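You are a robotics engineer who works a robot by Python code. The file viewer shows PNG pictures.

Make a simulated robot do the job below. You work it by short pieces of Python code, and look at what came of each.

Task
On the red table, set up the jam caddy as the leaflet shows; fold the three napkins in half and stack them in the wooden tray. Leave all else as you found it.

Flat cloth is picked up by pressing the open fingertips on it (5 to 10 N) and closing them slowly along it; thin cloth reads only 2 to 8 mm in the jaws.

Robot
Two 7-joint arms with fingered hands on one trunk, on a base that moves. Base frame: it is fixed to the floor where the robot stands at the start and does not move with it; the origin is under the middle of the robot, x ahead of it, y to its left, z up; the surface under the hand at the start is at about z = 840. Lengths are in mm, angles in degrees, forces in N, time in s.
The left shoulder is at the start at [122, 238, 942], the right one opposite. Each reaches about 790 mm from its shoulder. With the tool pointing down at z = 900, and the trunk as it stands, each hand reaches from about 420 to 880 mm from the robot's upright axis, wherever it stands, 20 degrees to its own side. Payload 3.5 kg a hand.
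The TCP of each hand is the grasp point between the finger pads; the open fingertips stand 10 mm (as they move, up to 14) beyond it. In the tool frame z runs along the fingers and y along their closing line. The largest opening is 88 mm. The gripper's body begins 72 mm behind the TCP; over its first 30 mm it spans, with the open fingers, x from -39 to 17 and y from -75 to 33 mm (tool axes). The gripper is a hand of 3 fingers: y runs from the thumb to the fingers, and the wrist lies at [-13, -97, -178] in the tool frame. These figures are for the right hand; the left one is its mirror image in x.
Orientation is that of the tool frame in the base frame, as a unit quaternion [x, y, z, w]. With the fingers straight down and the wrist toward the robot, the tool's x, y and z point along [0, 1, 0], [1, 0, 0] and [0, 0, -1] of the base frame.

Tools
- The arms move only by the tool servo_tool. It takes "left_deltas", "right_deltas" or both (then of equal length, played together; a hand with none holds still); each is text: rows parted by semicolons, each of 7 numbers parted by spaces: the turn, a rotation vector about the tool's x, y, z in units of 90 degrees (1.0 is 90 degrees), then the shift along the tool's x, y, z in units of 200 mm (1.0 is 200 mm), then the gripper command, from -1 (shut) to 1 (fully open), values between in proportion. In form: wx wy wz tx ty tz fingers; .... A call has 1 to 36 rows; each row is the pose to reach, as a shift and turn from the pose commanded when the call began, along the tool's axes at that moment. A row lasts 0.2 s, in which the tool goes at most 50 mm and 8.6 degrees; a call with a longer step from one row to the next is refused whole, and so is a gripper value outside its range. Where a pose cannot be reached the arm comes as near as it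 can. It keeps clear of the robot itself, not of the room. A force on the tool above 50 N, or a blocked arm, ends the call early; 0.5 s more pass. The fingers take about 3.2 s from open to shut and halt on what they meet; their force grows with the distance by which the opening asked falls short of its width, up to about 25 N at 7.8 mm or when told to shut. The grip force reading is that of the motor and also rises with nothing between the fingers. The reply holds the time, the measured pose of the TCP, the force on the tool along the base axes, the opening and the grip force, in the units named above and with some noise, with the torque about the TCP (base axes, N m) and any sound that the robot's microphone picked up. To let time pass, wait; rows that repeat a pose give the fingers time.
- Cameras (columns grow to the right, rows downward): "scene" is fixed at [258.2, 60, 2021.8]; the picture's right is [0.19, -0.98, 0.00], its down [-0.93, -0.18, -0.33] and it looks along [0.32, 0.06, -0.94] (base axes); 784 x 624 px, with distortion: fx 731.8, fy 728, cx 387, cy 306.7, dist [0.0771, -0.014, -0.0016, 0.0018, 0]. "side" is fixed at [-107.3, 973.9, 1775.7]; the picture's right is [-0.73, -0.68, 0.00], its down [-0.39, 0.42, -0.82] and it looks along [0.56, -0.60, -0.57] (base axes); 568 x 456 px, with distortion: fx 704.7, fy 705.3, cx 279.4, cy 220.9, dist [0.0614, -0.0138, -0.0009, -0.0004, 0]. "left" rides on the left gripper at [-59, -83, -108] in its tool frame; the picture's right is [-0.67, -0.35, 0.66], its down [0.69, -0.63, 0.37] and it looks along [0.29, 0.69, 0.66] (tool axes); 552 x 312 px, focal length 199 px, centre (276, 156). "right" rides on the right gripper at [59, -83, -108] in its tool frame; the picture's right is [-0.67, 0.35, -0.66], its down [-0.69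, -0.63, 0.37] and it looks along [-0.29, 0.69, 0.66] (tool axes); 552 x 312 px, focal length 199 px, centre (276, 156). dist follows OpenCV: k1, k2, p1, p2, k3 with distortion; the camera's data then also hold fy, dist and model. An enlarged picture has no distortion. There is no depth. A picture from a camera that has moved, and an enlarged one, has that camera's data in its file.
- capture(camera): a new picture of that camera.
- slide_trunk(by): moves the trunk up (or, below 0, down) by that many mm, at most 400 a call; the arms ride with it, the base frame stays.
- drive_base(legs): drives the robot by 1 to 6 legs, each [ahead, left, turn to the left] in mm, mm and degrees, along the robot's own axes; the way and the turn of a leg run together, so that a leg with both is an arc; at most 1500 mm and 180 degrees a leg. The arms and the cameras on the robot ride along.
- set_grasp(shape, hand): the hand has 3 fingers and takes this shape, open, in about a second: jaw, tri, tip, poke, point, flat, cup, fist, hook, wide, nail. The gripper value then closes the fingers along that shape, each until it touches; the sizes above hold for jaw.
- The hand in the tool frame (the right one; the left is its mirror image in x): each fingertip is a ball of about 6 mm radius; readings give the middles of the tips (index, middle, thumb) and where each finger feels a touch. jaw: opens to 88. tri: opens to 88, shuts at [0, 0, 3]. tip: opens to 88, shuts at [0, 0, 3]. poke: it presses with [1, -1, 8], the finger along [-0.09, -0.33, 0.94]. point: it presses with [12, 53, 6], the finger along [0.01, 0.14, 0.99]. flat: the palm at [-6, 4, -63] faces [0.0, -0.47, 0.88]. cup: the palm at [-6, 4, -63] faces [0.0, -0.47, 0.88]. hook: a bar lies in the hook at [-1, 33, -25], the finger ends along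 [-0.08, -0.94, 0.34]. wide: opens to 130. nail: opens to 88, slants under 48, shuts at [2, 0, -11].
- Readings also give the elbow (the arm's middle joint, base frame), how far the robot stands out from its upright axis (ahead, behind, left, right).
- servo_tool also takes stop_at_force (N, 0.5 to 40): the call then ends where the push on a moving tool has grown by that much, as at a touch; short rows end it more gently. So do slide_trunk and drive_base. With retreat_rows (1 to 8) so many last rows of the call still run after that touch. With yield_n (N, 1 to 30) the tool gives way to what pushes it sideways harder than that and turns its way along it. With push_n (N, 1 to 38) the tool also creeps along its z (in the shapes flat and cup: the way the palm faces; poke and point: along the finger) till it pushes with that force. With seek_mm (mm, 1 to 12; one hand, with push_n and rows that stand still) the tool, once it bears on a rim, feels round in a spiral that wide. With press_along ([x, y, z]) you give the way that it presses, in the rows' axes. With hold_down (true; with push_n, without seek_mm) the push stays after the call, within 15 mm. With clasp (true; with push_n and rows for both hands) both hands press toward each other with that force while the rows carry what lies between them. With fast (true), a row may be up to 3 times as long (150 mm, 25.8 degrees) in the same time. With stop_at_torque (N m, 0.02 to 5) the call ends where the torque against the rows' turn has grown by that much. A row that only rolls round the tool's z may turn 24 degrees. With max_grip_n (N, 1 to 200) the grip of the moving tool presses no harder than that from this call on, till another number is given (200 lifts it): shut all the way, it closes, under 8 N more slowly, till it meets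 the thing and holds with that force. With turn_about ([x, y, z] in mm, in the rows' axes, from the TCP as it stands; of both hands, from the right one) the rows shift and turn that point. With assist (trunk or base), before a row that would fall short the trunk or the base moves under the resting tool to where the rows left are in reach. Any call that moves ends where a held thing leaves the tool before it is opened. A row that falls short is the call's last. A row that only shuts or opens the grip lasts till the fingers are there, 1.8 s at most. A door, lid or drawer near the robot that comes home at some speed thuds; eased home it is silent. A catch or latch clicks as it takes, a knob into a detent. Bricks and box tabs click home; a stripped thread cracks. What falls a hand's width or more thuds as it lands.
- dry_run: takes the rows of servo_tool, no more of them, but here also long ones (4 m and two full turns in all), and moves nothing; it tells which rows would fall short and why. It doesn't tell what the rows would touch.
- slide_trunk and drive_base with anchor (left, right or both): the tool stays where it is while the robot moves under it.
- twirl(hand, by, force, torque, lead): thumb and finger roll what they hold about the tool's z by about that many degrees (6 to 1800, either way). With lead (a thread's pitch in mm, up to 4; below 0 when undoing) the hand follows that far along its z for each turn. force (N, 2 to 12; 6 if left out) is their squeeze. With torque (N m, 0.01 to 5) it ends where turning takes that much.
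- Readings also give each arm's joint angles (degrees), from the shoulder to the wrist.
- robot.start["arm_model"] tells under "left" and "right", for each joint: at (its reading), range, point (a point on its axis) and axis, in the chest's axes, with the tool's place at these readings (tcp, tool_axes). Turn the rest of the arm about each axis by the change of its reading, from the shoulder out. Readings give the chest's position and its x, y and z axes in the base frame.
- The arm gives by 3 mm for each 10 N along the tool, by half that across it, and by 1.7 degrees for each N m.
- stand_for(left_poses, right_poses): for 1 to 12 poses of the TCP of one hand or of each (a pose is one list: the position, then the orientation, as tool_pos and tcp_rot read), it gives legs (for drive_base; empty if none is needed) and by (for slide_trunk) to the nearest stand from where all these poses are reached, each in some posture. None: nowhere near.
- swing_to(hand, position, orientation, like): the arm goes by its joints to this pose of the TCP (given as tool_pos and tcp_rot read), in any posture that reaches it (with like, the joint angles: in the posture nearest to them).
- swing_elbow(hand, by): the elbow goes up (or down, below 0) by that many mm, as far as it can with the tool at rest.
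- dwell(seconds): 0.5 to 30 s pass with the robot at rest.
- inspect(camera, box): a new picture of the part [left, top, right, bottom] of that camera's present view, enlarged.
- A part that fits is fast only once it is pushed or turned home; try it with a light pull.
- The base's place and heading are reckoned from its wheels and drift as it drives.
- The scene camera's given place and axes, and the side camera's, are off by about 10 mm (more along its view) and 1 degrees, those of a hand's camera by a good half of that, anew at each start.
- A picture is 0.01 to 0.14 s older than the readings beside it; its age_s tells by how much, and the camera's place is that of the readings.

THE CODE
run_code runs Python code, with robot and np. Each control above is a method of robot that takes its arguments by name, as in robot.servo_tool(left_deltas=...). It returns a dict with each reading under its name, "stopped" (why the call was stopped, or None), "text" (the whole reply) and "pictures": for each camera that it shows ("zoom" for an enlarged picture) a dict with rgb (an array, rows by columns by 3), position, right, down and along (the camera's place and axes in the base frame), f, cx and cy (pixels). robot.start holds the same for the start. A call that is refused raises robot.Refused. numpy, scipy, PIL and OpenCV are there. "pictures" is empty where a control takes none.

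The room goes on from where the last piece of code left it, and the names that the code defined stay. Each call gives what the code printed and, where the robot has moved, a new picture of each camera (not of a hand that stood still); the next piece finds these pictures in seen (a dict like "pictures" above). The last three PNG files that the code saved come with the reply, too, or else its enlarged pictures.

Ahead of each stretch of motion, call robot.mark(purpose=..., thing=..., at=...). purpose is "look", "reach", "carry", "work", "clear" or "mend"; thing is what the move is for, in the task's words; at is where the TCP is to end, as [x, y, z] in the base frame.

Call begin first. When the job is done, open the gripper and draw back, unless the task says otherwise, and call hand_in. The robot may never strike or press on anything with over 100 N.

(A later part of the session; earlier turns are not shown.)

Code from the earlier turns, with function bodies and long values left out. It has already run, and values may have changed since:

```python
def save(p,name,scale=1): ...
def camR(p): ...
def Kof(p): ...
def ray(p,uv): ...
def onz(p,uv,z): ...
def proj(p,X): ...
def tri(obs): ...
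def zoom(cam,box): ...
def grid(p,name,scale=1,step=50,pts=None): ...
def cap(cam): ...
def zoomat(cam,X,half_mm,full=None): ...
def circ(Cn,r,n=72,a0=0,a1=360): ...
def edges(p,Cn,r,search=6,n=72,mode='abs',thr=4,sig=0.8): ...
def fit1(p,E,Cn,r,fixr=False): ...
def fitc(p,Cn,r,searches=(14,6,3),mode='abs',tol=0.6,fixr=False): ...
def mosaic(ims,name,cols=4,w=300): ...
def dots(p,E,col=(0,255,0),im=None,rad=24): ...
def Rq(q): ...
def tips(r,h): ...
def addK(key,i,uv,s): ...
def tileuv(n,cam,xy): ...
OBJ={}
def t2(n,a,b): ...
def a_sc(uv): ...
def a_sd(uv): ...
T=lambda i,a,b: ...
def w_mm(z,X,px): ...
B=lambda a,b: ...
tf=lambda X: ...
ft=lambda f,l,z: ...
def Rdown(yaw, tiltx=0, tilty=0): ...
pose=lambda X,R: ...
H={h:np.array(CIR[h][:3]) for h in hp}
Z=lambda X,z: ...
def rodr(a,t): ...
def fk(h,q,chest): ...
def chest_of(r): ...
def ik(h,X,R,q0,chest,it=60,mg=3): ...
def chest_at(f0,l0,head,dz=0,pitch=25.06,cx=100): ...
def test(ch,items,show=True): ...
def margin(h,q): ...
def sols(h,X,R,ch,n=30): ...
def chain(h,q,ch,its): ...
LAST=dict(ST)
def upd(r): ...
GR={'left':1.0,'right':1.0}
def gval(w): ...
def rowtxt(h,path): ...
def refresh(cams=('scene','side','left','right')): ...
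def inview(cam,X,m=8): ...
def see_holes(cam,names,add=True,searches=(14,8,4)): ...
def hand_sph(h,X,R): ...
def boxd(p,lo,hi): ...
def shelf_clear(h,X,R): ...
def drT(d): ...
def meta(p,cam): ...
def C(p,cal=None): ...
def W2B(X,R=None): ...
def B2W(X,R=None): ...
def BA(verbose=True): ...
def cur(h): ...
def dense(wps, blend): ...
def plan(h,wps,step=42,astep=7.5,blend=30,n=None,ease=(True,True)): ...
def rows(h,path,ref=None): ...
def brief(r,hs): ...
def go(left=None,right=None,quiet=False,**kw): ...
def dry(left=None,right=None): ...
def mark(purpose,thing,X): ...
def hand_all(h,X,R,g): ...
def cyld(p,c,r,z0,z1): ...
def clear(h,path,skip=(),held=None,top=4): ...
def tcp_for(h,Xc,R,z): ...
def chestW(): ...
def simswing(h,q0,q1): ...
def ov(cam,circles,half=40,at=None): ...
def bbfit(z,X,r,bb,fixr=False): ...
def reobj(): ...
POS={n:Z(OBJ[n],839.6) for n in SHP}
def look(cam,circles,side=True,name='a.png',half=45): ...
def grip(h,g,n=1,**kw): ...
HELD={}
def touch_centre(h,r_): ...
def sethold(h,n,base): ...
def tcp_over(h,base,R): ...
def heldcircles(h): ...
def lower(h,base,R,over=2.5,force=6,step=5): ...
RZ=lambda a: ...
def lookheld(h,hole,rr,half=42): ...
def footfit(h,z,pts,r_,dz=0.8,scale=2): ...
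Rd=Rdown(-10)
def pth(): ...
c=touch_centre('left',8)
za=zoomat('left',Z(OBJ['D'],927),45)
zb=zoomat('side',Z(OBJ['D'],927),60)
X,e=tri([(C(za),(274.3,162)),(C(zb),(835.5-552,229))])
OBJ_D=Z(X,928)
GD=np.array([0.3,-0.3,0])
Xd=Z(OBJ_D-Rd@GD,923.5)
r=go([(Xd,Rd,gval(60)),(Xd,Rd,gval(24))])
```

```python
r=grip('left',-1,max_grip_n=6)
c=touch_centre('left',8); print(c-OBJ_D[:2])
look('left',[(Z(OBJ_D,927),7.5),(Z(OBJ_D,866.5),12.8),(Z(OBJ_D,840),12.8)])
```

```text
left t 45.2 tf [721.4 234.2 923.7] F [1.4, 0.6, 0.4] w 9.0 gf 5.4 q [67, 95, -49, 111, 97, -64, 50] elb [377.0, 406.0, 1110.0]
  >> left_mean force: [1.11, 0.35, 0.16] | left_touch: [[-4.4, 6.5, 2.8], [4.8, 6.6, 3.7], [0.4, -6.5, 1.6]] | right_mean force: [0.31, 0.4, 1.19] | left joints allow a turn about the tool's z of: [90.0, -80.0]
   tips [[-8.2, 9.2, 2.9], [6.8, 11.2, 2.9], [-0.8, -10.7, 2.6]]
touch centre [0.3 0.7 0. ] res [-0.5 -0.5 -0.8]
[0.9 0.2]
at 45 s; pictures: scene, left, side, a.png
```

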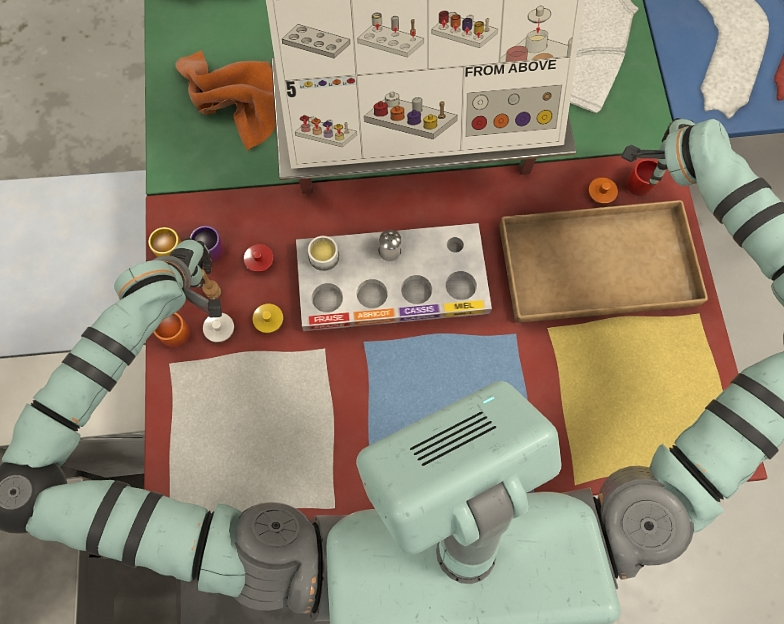

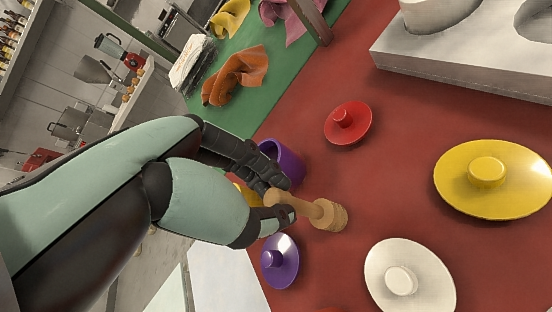

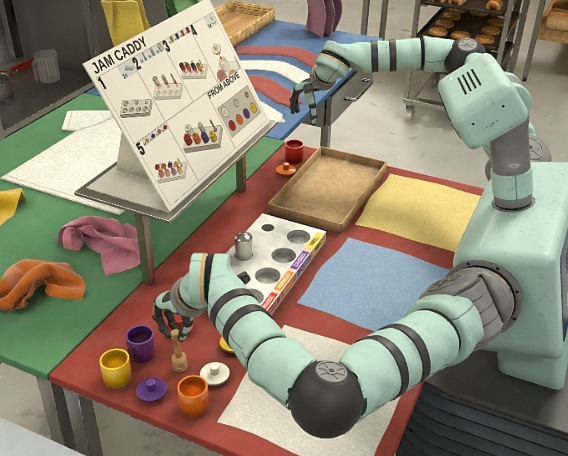

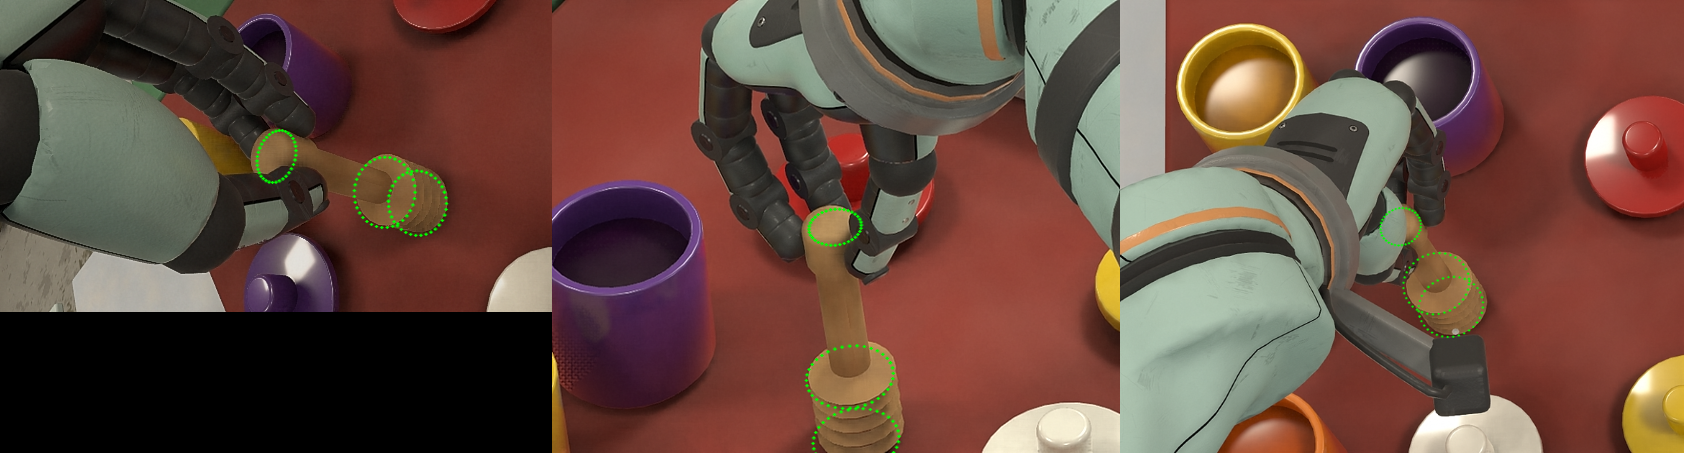

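```python
sethold('left','D',Z(OBJ_D,839.6))
X0,R0=cur('left'); Rp=Rdown(-30); Xh=tcp_over('left',Z(H['hD'],880),Rp)
p=plan('left',[(X0+[0,0,50],R0),(ft(682,70,978),Rdown(-15)),(ft(685,-120,978),Rdown(-26)),(Z(Xh,976),Rp),(Xh,Rp)],blend=[0,22,60,50,10,0],step=38)
clear('left',p,held=HELD['left'],top=6)
mark('carry','honey dipper',tcp_over('left',Z(H['hD'],850),Rp))
if dry(p):
    go(p); print(LAST['left_fingertips']); z=lookheld('left',H['hD'],14.5)
```

```text
clear left [('table*', (5, 1)), ('caddy*', (9, 16)), ('shelf', (22, 16)), ('lY*', (28, 5)), ('lW*', (29, 1)), ('lP*', (32, 1))]
dry 16 every row is in reach
left t 49.6 tf [ 760.1 -191.8  964.7] F [0.5, 1.0, 1.1] w 8.3 gf 6.1 q [102, 29, -61, 83, 90, -90, 73] elb [581.0, 131.0, 1086.0]
  >> left_touch: [[-4.0, 6.0, 2.6], [6.2, 7.5, 4.2], [0.5, -6.6, 3.5]] | left joints allow a turn about the tool's z of: [80.0, -80.0]
   err left [2.1 0.2 0.6] 0.39
[[-8.5, 8.0, 2.7], [8.2, 10.7, 3.2], [-1.4, -11.5, 1.4]]
at 50 s; pictures: scene, left, side, a.png, b.png
```

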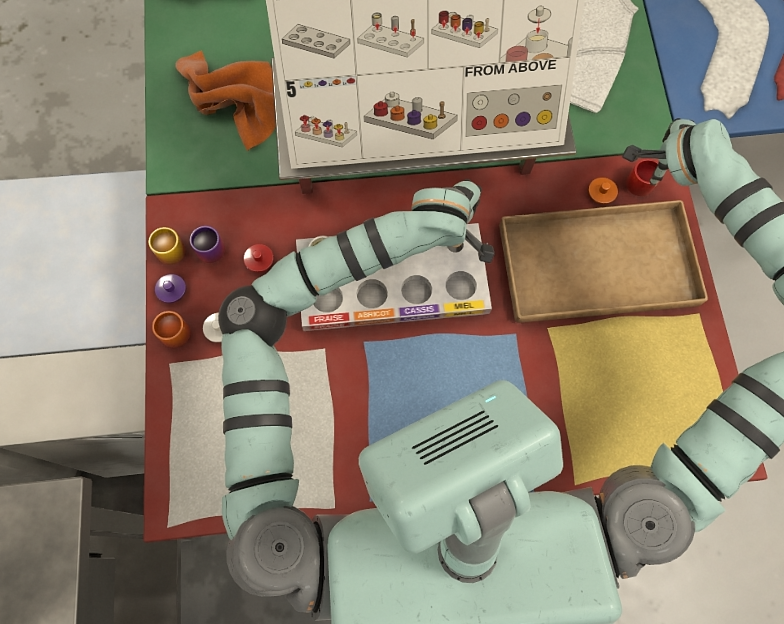

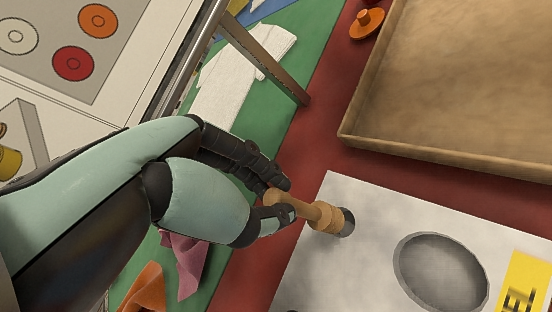

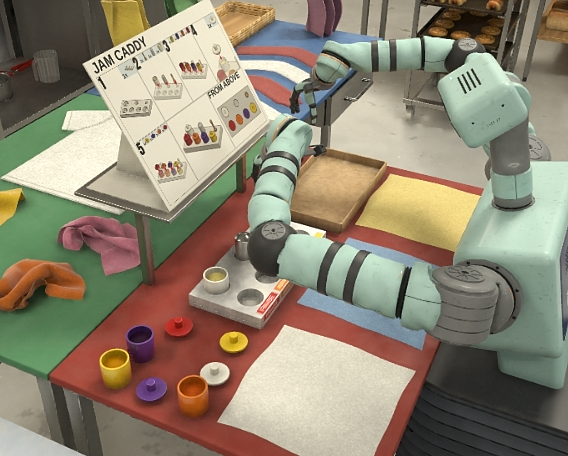

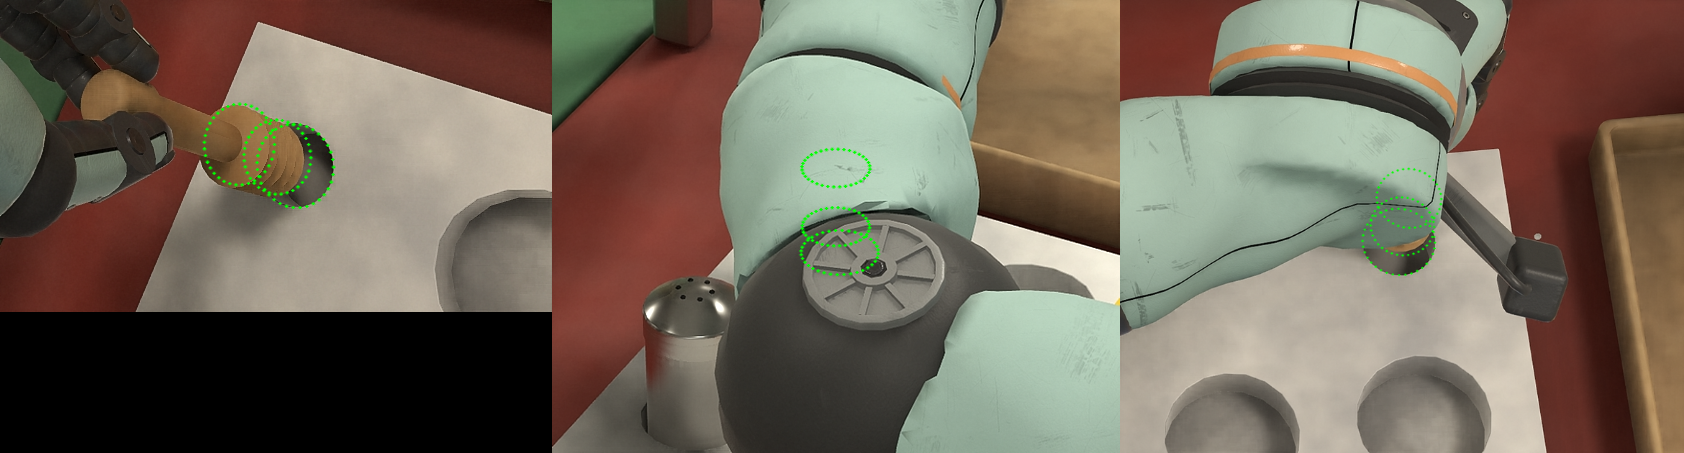

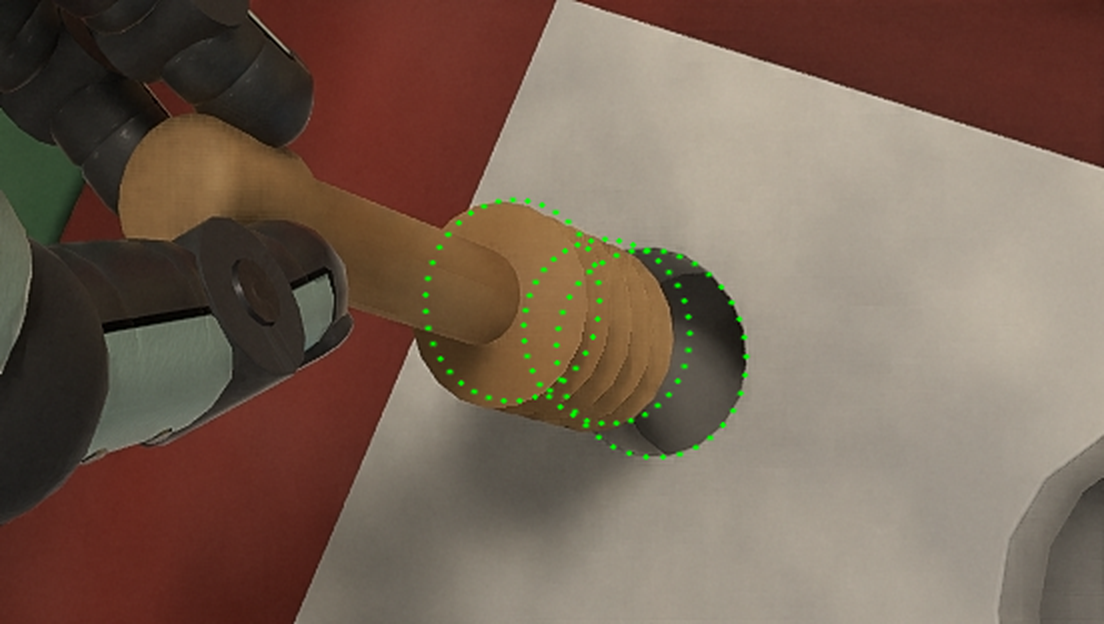

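```python
hc=heldcircles('left')
Ct,_=bbfit(z,hc[0][0],12.8,np.array((416,588,202,409))/2)
b=footfit('left',z,[(660,285),(672,330),(668,360),(655,395),(635,418),(592,431)],12.7,dz=0.5)
X,R=cur('left'); c=touch_centre('left',7.6)
print('knob',tf(Z(c,X[2]-3)-H['hD']),'head',tf(Ct-H['hD']),'foot',tf(b-H['hD']))
see_holes('left',['hY','hD'],add=False);
```

```text
fit [0.7 1.5 0. ] r 12.82 res [-0.9  0.8  0.8 -0.7]
foot off [1.8 1.9 0.5] [ 0.4  0.  -0.3 -0.1  0.2  0.1]
touch centre [ 1.9  1.1 -0. ] res [0.1 0.2 0.2]
knob [ 4.2  0.2 91.8] head [ 3.1  0.6 37.2] foot [ 3.7  1.2 10.7]
left hY [ 0.7 -0.   0. ] 26.11 56 True
left hD [0.3 0.  0. ] 14.66 48 True
at 50 s; pictures: 315_zoom.png, 316_zoom.png
```

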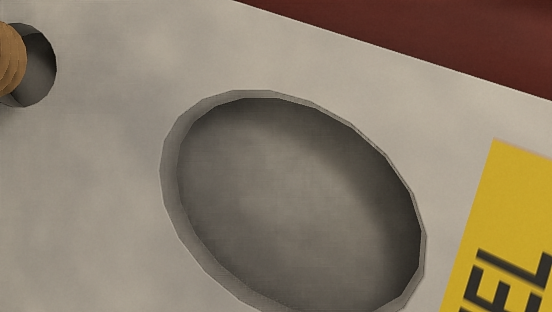

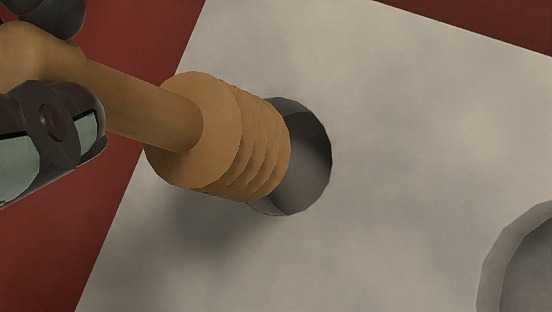

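```python
sethold('left','D',Z((Ct+b)/2-np.array([0.3,0,0]),b[2]))
r=lower('left',Z(H['hD'],850),Rp,over=2.0,force=5,step=4.5); print(LAST['left_fingertips'])
z=lookheld('left',H['hD'],14.5)
```

```text
left t 51.7 tf [ 756.4 -192.7  932.8] F [1.1, 0.8, 4.2] w 8.6 gf 5.5 q [99, 28, -62, 84, 86, -88, 73] elb [581.0, 134.0, 1067.0]
  >> left_touch: [[-4.1, 6.3, 2.3], [5.5, 7.8, 2.7], [0.2, -7.0, 3.1]] | left joints allow a turn about the tool's z of: [90.0, -80.0]
   err left [-0.5  0.1  0.7] 0.27
base now [-0.5 -0.2 -1.3]
[[-7.3, 7.9, 3.1], [7.9, 10.6, 3.5], [-0.5, -11.7, 3.3]]
at 52 s; pictures: scene, left, side, a.png, b.png
```

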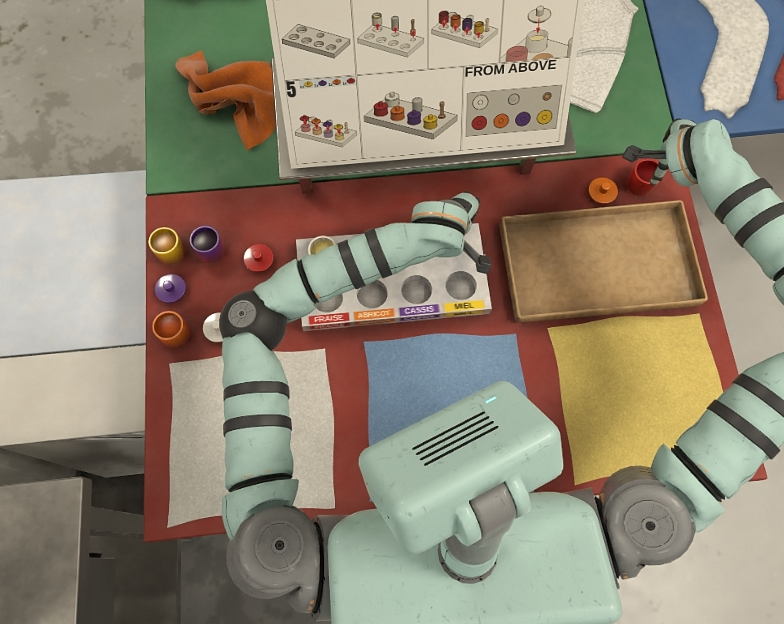

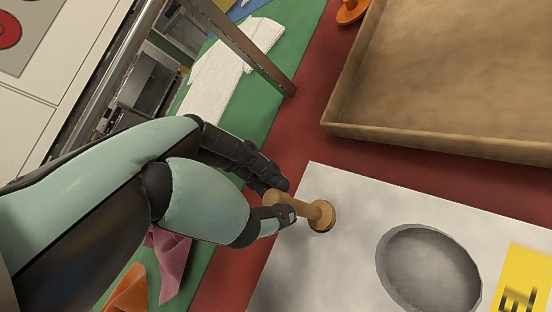

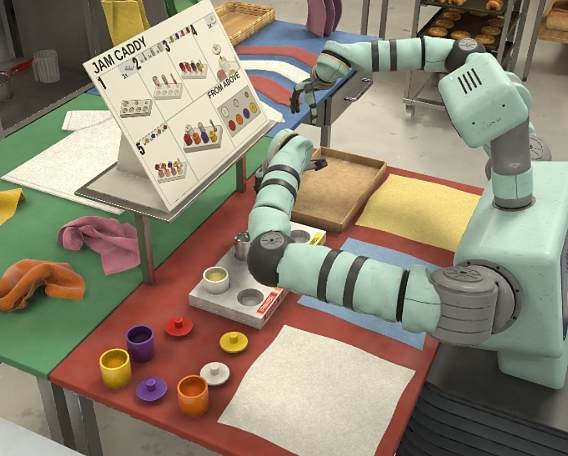

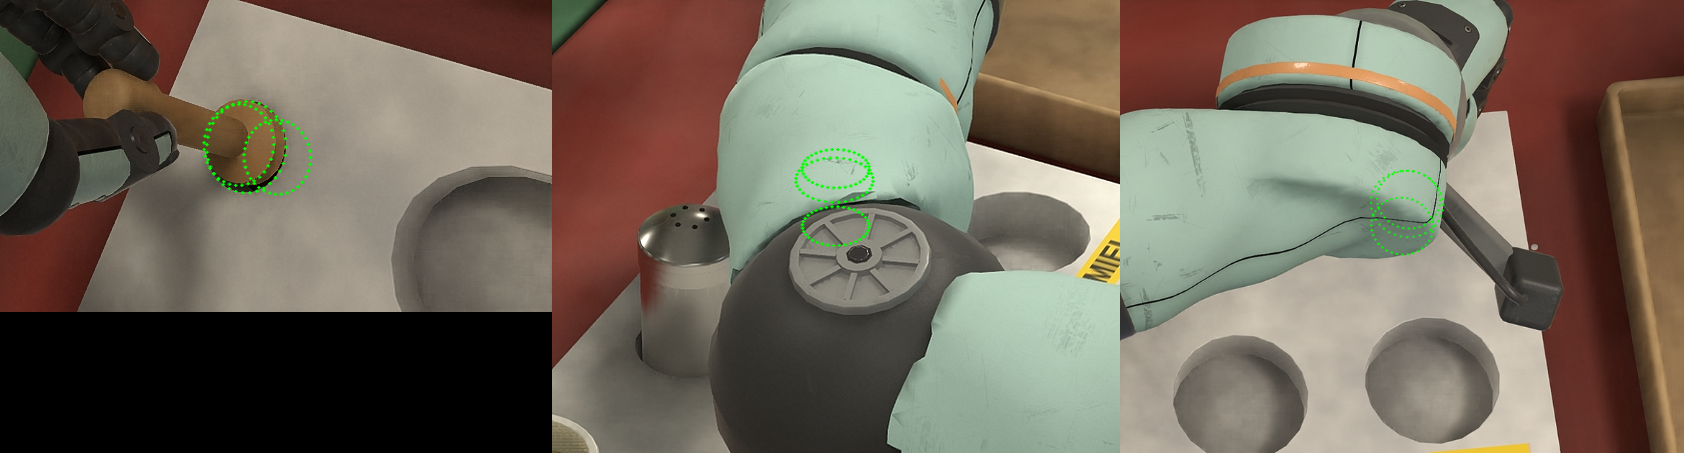

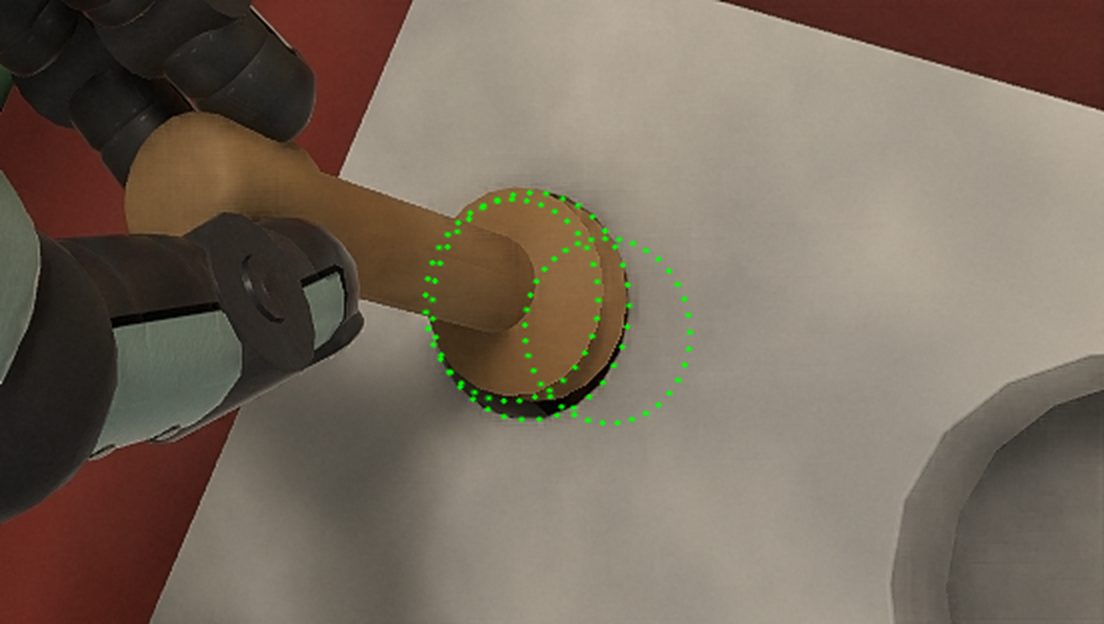

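```python
POS['D']=Z(H['hD'],850); HELD.pop('left',None)
XO={'left':np.array([0.,-0.3,0]),'right':np.array([0.,-0.3,0])}
X0,R0=cur('left')
Rg=Rdown(0); Xg=tcp_for('left',OBJ['pY'],Rg,881)
def pth(): return plan('left',[(X0+[0,0,32],R0),(ft(725,-110,972),Rdown(-24),gval(46)),(ft(750,170,965),Rdown(-6),gval(64)),(Z(Xg,940),Rg,gval(64)),(Xg,Rg)],blend=[0,12,40,80,25,0],step=42,astep=8)
GR['left']=gval(36); p=pth(); clear('left',p,top=6)
if dry(p):
    mark('clear','honey dipper',X0+[0,0,32]); grip('left',gval(36))
    mark('reach','yellow jam pot',Xg); go(pth()); print(LAST['left_fingertips'])
    look('left',[(OBJ['pY'],24.6)])
```

```text
clear left [('pY', (5, 17)), ('D', (9, 2)), ('lP', (19, 17)), ('shelf', (24, 1)), ('table', (29, 17)), ('S', (32, 5))]
dry 17 every row is in reach
left t 53.3 tf [ 756.3 -192.4  931.9] F [1.1, 1.3, 1.6] w 32.0 gf 0.0 q [99, 28, -62, 85, 86, -88, 73] elb [580.0, 135.0, 1067.0]
  >> left_mean force: [1.08, 1.0, 2.39] | right_mean force: [0.02, 0.74, 0.68] | left joints allow a turn about the tool's z of: [90.0, -80.0]
   tips [[-6.7, 23.8, 3.0], [7.0, 23.8, 3.4], [0.0, -24.0, 2.7]]
left t 57.7 tf [804.5 303.5 882.3] F [1.0, 0.3, 1.7] w 67.3 gf 0.0 q [67, 81, -50, 86, 92, -64, 43] elb [427.0, 387.0, 1065.0]
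  >> left joints allow a turn about the tool's z of: [70.0, -130.0]
   err left [-0.  -0.3  1.3] 0.38
[[-8.4, 38.1, 3.1], [7.4, 37.7, 3.6], [-0.3, -38.6, 2.9]]
at 58 s; pictures: scene, left, side, a.png
```

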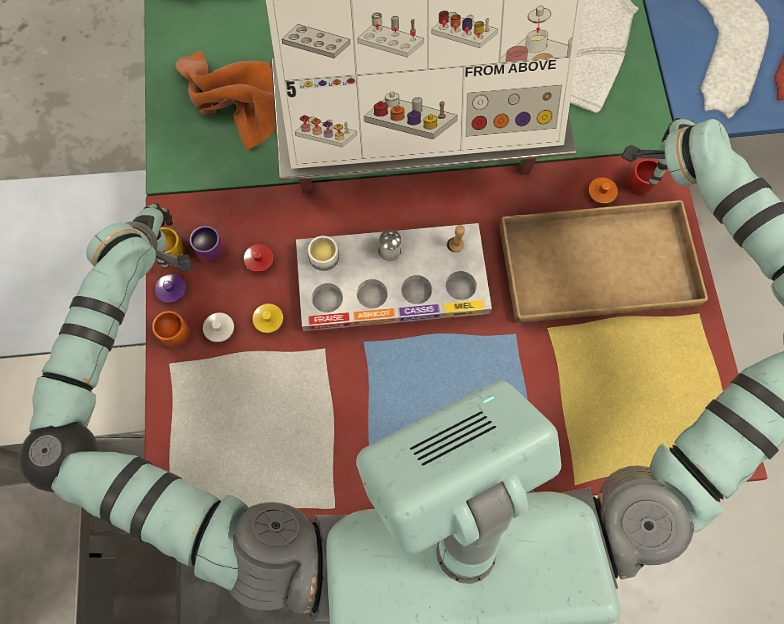

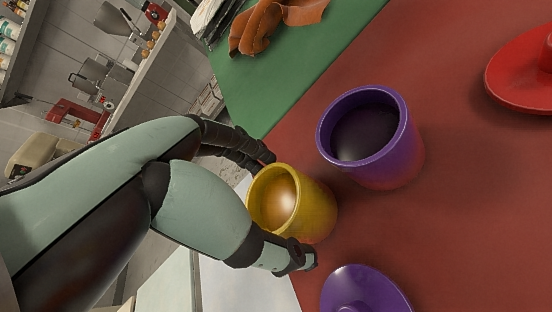

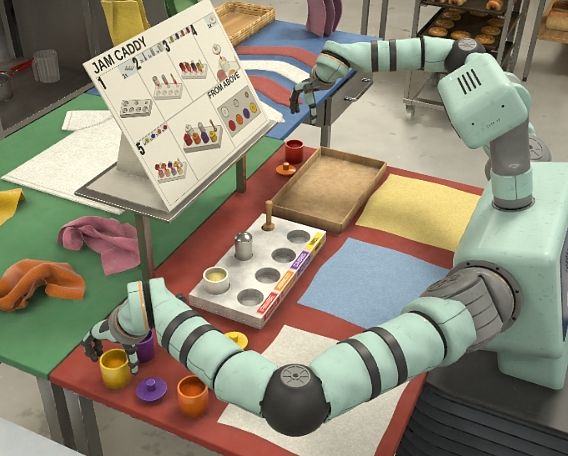

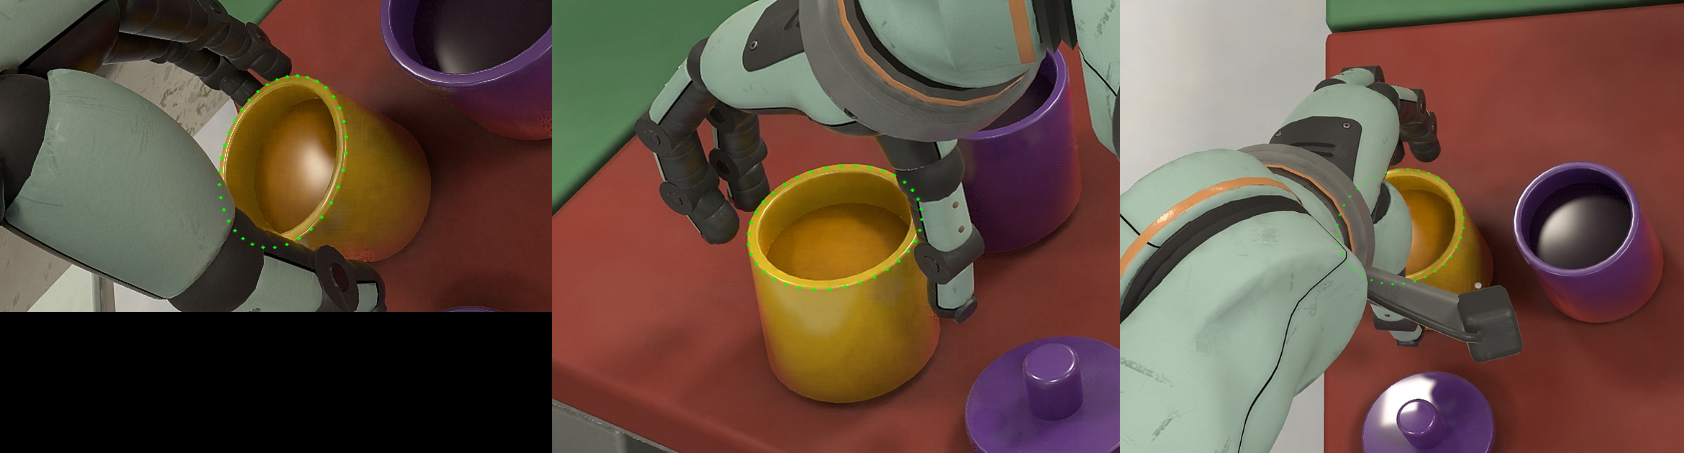

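```python
def take_pot(h,n):
    r=grip(h,-1,max_grip_n=13); ok=len([t for t in r.get(h+'_touch',[]) if t])==3 and 36<r[h+'_gripper_width']<50
    c=touch_centre(h,24.4); print('moved',c-POS[n][:2],ok); sethold(h,n,Z(c,839.6)); return ok
if take_pot('left','pY'):
    X0,R0=cur('left'); Rp=Rdown(-30); Xh=tcp_over('left',Z(H['hY'],879),Rp)
    p=plan('left',[(X0+[0,0,62],R0),(ft(690,150,945),Rdown(-10)),(ft(668,-60,940),Rdown(-24)),(Z(Xh,934),Rp),(Xh,Rp)],blend=[0,22,70,50,10,0],step=40)
    clear('left',p,held=HELD['left'],top=6)
    mark('carry','yellow jam pot',tcp_over('left',Z(H['hY'],850),Rp))
    if dry(p):
        go(p); z=lookheld('left',H['hY'],26.4)
```

```text
left t 59.5 tf [805.  303.6 882.6] F [1.3, 0.3, 0.9] w 43.9 gf 13.6 q [67, 81, -50, 86, 92, -64, 43] elb [427.0, 387.0, 1064.0]
  >> left_mean force: [1.14, 0.3, 1.48] | left_touch: [[-5.8, 21.2, 4.2], [5.7, 20.9, 3.2], [0.8, -26.9, 3.5]] | right_mean force: [0.51, -0.02, 0.32] | left joints allow a turn about the tool's z of: [70.0, -130.0]
   tips [[-6.6, 24.2, 3.2], [7.6, 23.8, 2.8], [0.1, -30.7, 3.4]]
touch centre [-0.7 -2.6 -0. ] res [-0.  -0.  -0.1]
moved [-1.6 -1.4] True
clear left [('table*', (5, 1)), ('pP*', (6, 3)), ('caddy*', (8, 18)), ('lP*', (20, 1)), ('D', (31, 18)), ('pP', (32, 1))]
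dry 18 every row is in reach
left t 64.3 tf [ 684.1 -191.6  920.9] F [0.8, -0.4, 0.2] w 40.3 gf 12.9 q [98, 31, -65, 102, 86, -95, 90] elb [579.0, 151.0, 1065.0]
  >> left_touch: [[-5.6, 21.1, 4.2], [7.0, 21.8, 3.4], [0.8, -27.8, 2.9]] | left joints allow a turn about the tool's z of: [130.0, -80.0]
   err left [-0.4 -0.1 -1.1] 0.47
at 64 s; pictures: scene, left, side, a.png, b.png
```

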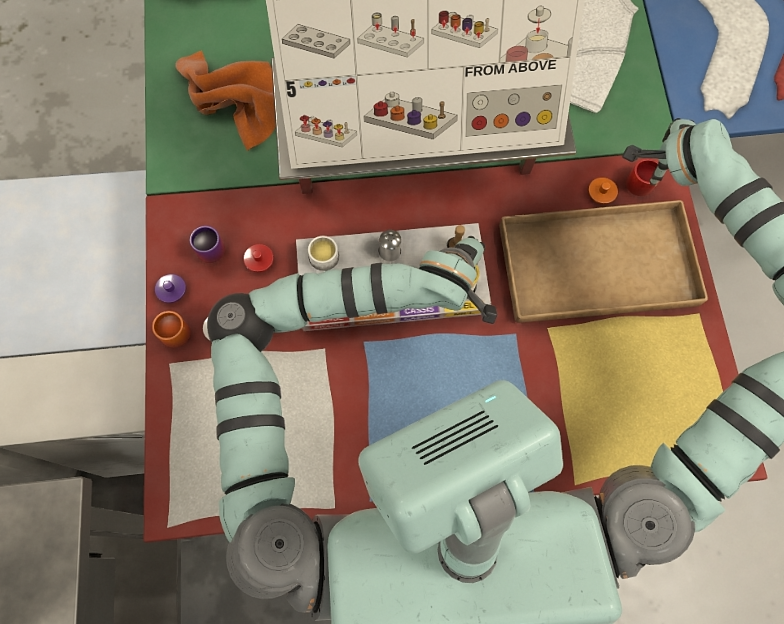

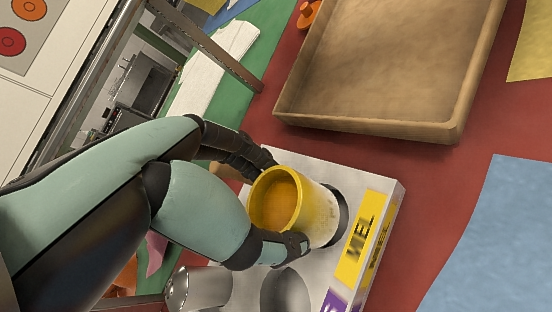

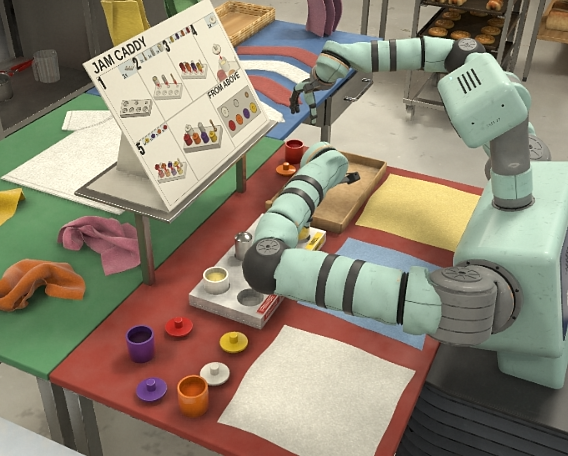

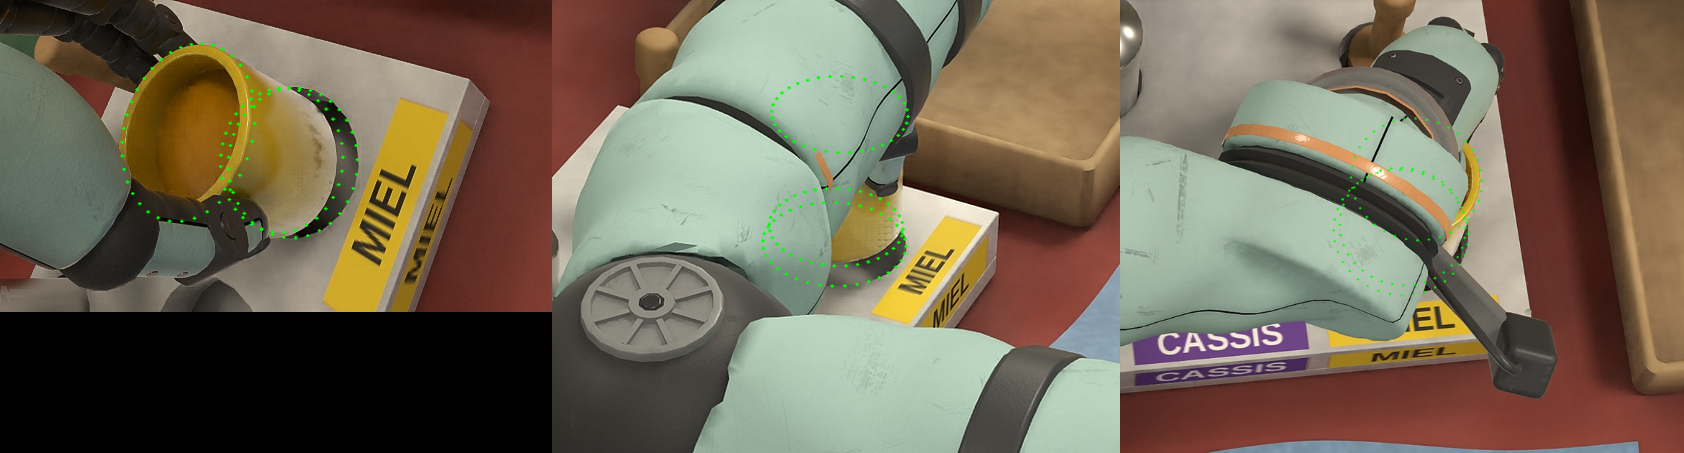

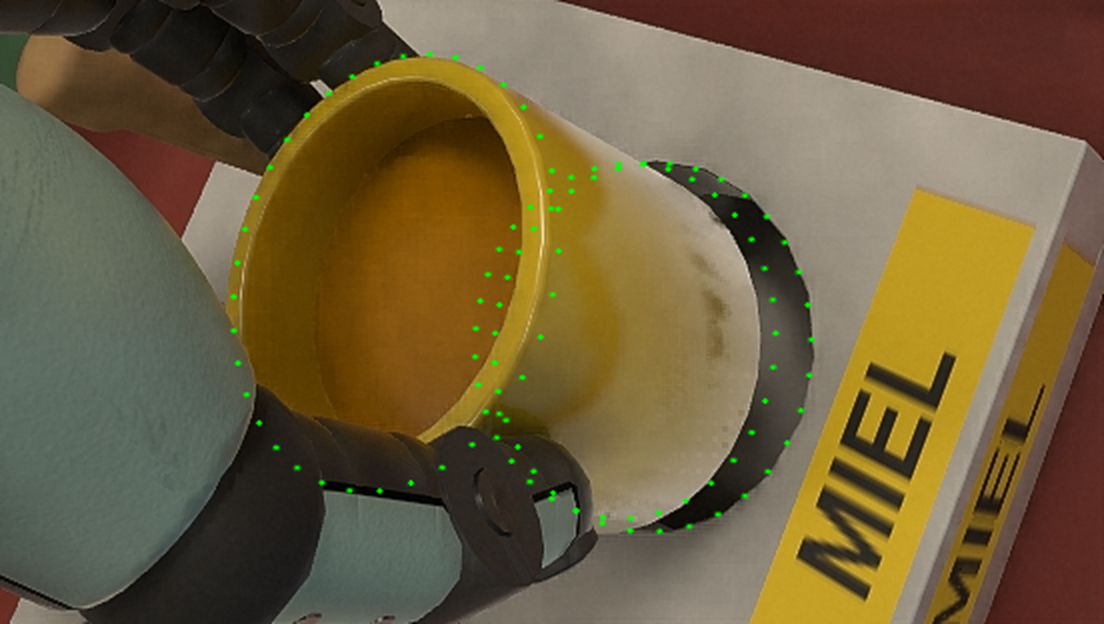

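```python
b=footfit('left',z,[(660,175),(700,200),(735,240),(755,290),(759,340),(750,395),(725,460),(690,500),(640,528)],24.2,dz=1.0)
b0=heldcircles('left')[1][0]; sethold('left','pY',b0+(b-b0)*0.7)
r=lower('left',Z(H['hY'],850),Rp,over=2.0)
```

```text
foot off [0.5 1.4 1. ] [ 0.5  0.1  0.1 -0.1 -0.4 -0.6  0.1  0.5  1.1]
left t 65.9 tf [ 683.7 -192.2  892.8] F [1.5, 0.6, 4.2] w 40.3 gf 12.8 q [95, 30, -66, 103, 80, -93, 90] elb [578.0, 153.0, 1045.0]
  >> left_touch: [[-6.0, 21.2, 4.6], [6.8, 20.3, 3.3], [1.0, -27.4, 3.0]] | left joints allow a turn about the tool's z of: [140.0, -80.0]
   err left [-0.6  0.2  1.8] 0.25
base now [-0.5  0.1 -0.2]
at 66 s; pictures: scene, left, side
```

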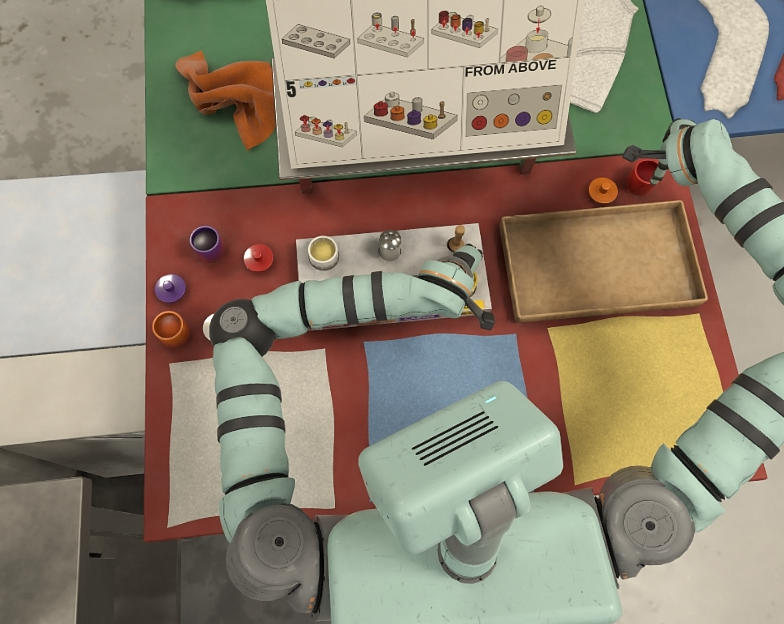

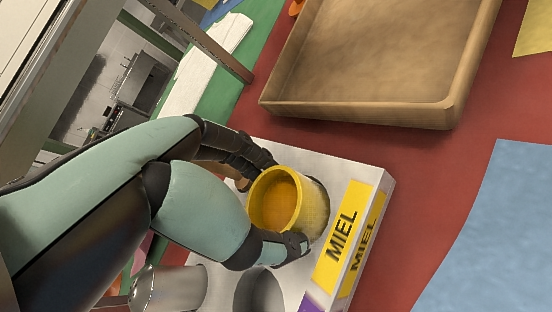

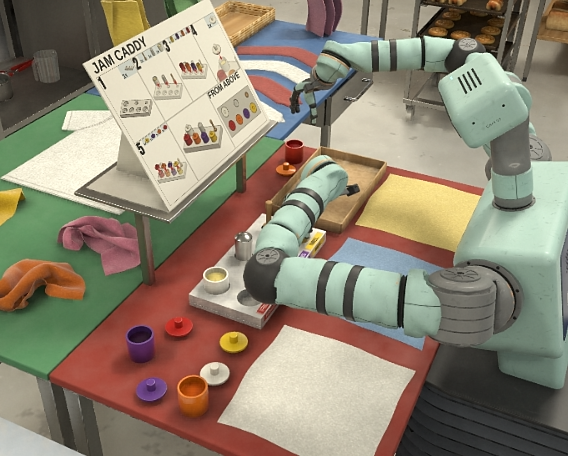

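```python
POS['pY']=Z(H['hY'],850); HELD.pop('left',None)
XO={'left':np.array([-0.3,-1.3,0]),'right':np.array([0.3,-1.3,0])}
X0,R0=cur('left')
Rg=Rdown(0); Xg=tcp_for('left',OBJ['pP'],Rg,880)
def pth(): return plan('left',[(X0+[0,0,48],R0),(ft(675,-80,950),Rdown(-22)),(ft(720,140,948),Rdown(-6)),(Z(Xg,935),Rg),(Xg,Rg)],blend=[0,18,50,70,22,0],step=42,astep=8)
GR['left']=gval(64); p=pth(); clear('left',p,top=6)
if dry(p):
    mark('clear','yellow jam pot',X0+[0,0,48]); grip('left',gval(64))
    mark('reach','purple jam pot',Xg); go(pth())
    look('left',[(OBJ['pP'],24.6)])
```

```text
clear left [('pY', (4, 1)), ('pP', (4, 16)), ('D', (13, 1)), ('caddy', (16, 1)), ('S', (27, 5)), ('table', (28, 16))]
dry 16 every row is in reach
left t 67.4 tf [ 684.  -192.   891.1] F [0.7, -0.1, 1.5] w 65.5 gf 0.1 q [94, 30, -66, 103, 80, -93, 90] elb [578.0, 153.0, 1045.0]
  >> left_mean force: [0.81, 0.25, 2.57] | right_mean force: [-0.19, 0.75, 0.35] | left joints allow a turn about the tool's z of: [140.0, -80.0]
   tips [[-7.5, 38.7, 4.4], [6.5, 38.2, 3.6], [0.0, -38.9, 3.2]]
left t 71.8 tf [801.7 234.9 880.1] F [0.1, 1.7, 0.1] w 65.2 gf 0.1 q [70, 77, -52, 94, 86, -70, 57] elb [446.0, 375.0, 1058.0]
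  >> left joints allow a turn about the tool's z of: [100.0, -90.0]
   err left [-0.1 -0.7  0.1] 0.18
at 72 s; pictures: scene, left, side, a.png
```

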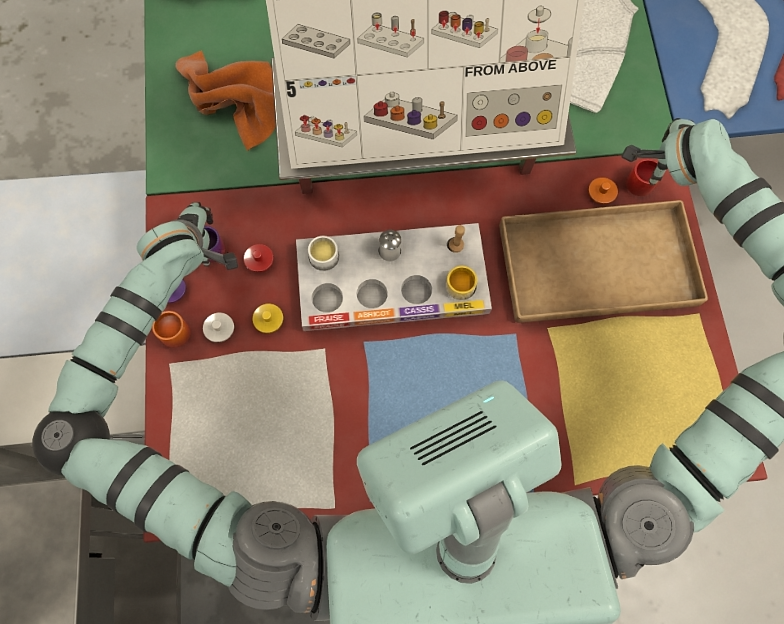

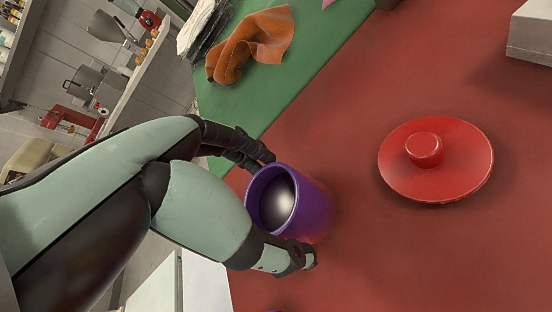

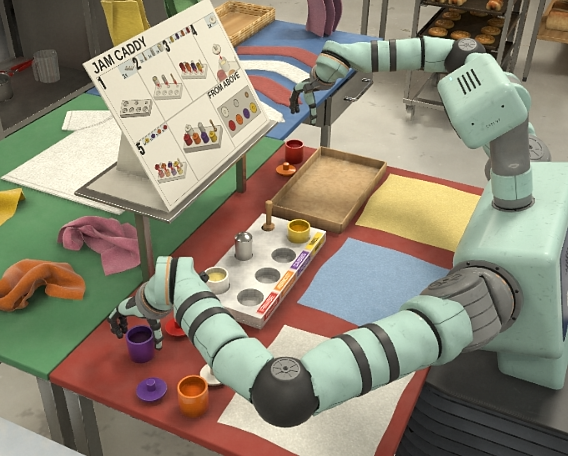

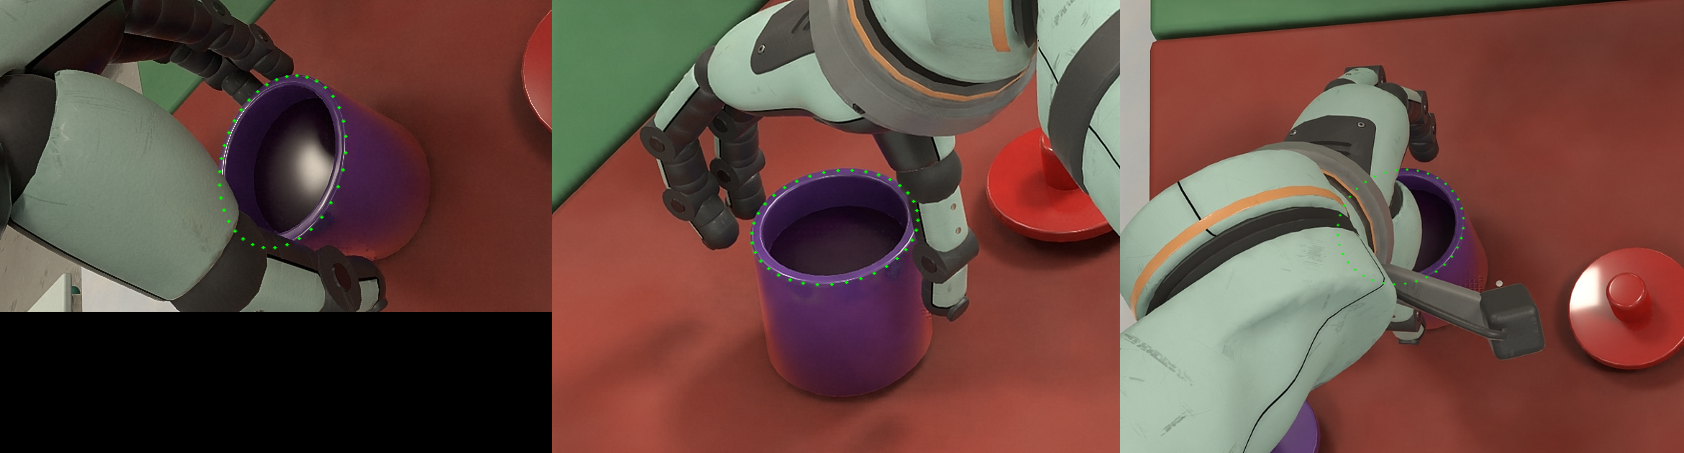

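```python
if take_pot('left','pP'):
    X0,R0=cur('left'); Rp=Rdown(-22); Xh=tcp_over('left',Z(H['hP'],879),Rp)
    p=plan('left',[(X0+[0,0,52],R0),(ft(690,125,936),Rdown(-10)),(ft(668,-30,934),Rdown(-18)),(Z(Xh,931),Rp),(Xh,Rp)],blend=[0,20,60,45,10,0],step=40)
    clear('left',p,held=HELD['left'],top=6)
    mark('carry','purple jam pot',tcp_over('left',Z(H['hP'],850),Rp))
    if dry(p):
        go(p); c=touch_centre('left',24.4); print(tf(Z(c,0)-Z(heldcircles('left')[1][0],0))); z=lookheld('left',H['hP'],26.4)
```

```text
left t 73.7 tf [801.7 234.9 879.8] F [0.4, 1.3, 0.1] w 42.1 gf 12.7 q [70, 77, -52, 94, 86, -70, 57] elb [446.0, 375.0, 1058.0]
  >> left_mean force: [0.2, 1.53, 0.14] | left_touch: [[-6.6, 22.2, 2.7], [5.7, 22.3, 2.9], [-0.3, -25.8, 2.0]] | right_mean force: [-0.17, -0.18, 1.32] | left joints allow a turn about the tool's z of: [100.0, -90.0]
   tips [[-6.5, 25.7, 3.2], [7.1, 26.3, 2.7], [-0.7, -30.9, 2.0]]
touch centre [-0.3 -1.4 -0. ] res [0. 0. 0.]
moved [-0.2 -0.6] True
clear left [('table*', (5, 1)), ('caddy*', (8, 14)), ('lR*', (27, 4)), ('pY*', (27, 14)), ('lY*', (29, 6)), ('pW*', (31, 8))]
dry 14 every row is in reach
left t 77.6 tf [ 683.8 -115.2  920.1] F [1.4, 1.3, -1.7] w 41.8 gf 12.7 q [94, 43, -64, 114, 87, -99, 99] elb [566.0, 216.0, 1067.0]
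  >> left_touch: [[-7.3, 22.0, 3.1], [5.9, 22.5, 2.6], [-0.1, -26.1, 3.1]] | left joints allow a turn about the tool's z of: [130.0, -90.0]
   err left [0.6 0.1 0.9] 0.29
touch centre [ 0.1 -1.4 -0. ] res [0.1 0.2 0.3]
[0.2 0.5 0. ]
at 78 s; pictures: scene, left, side, a.png, b.png
```

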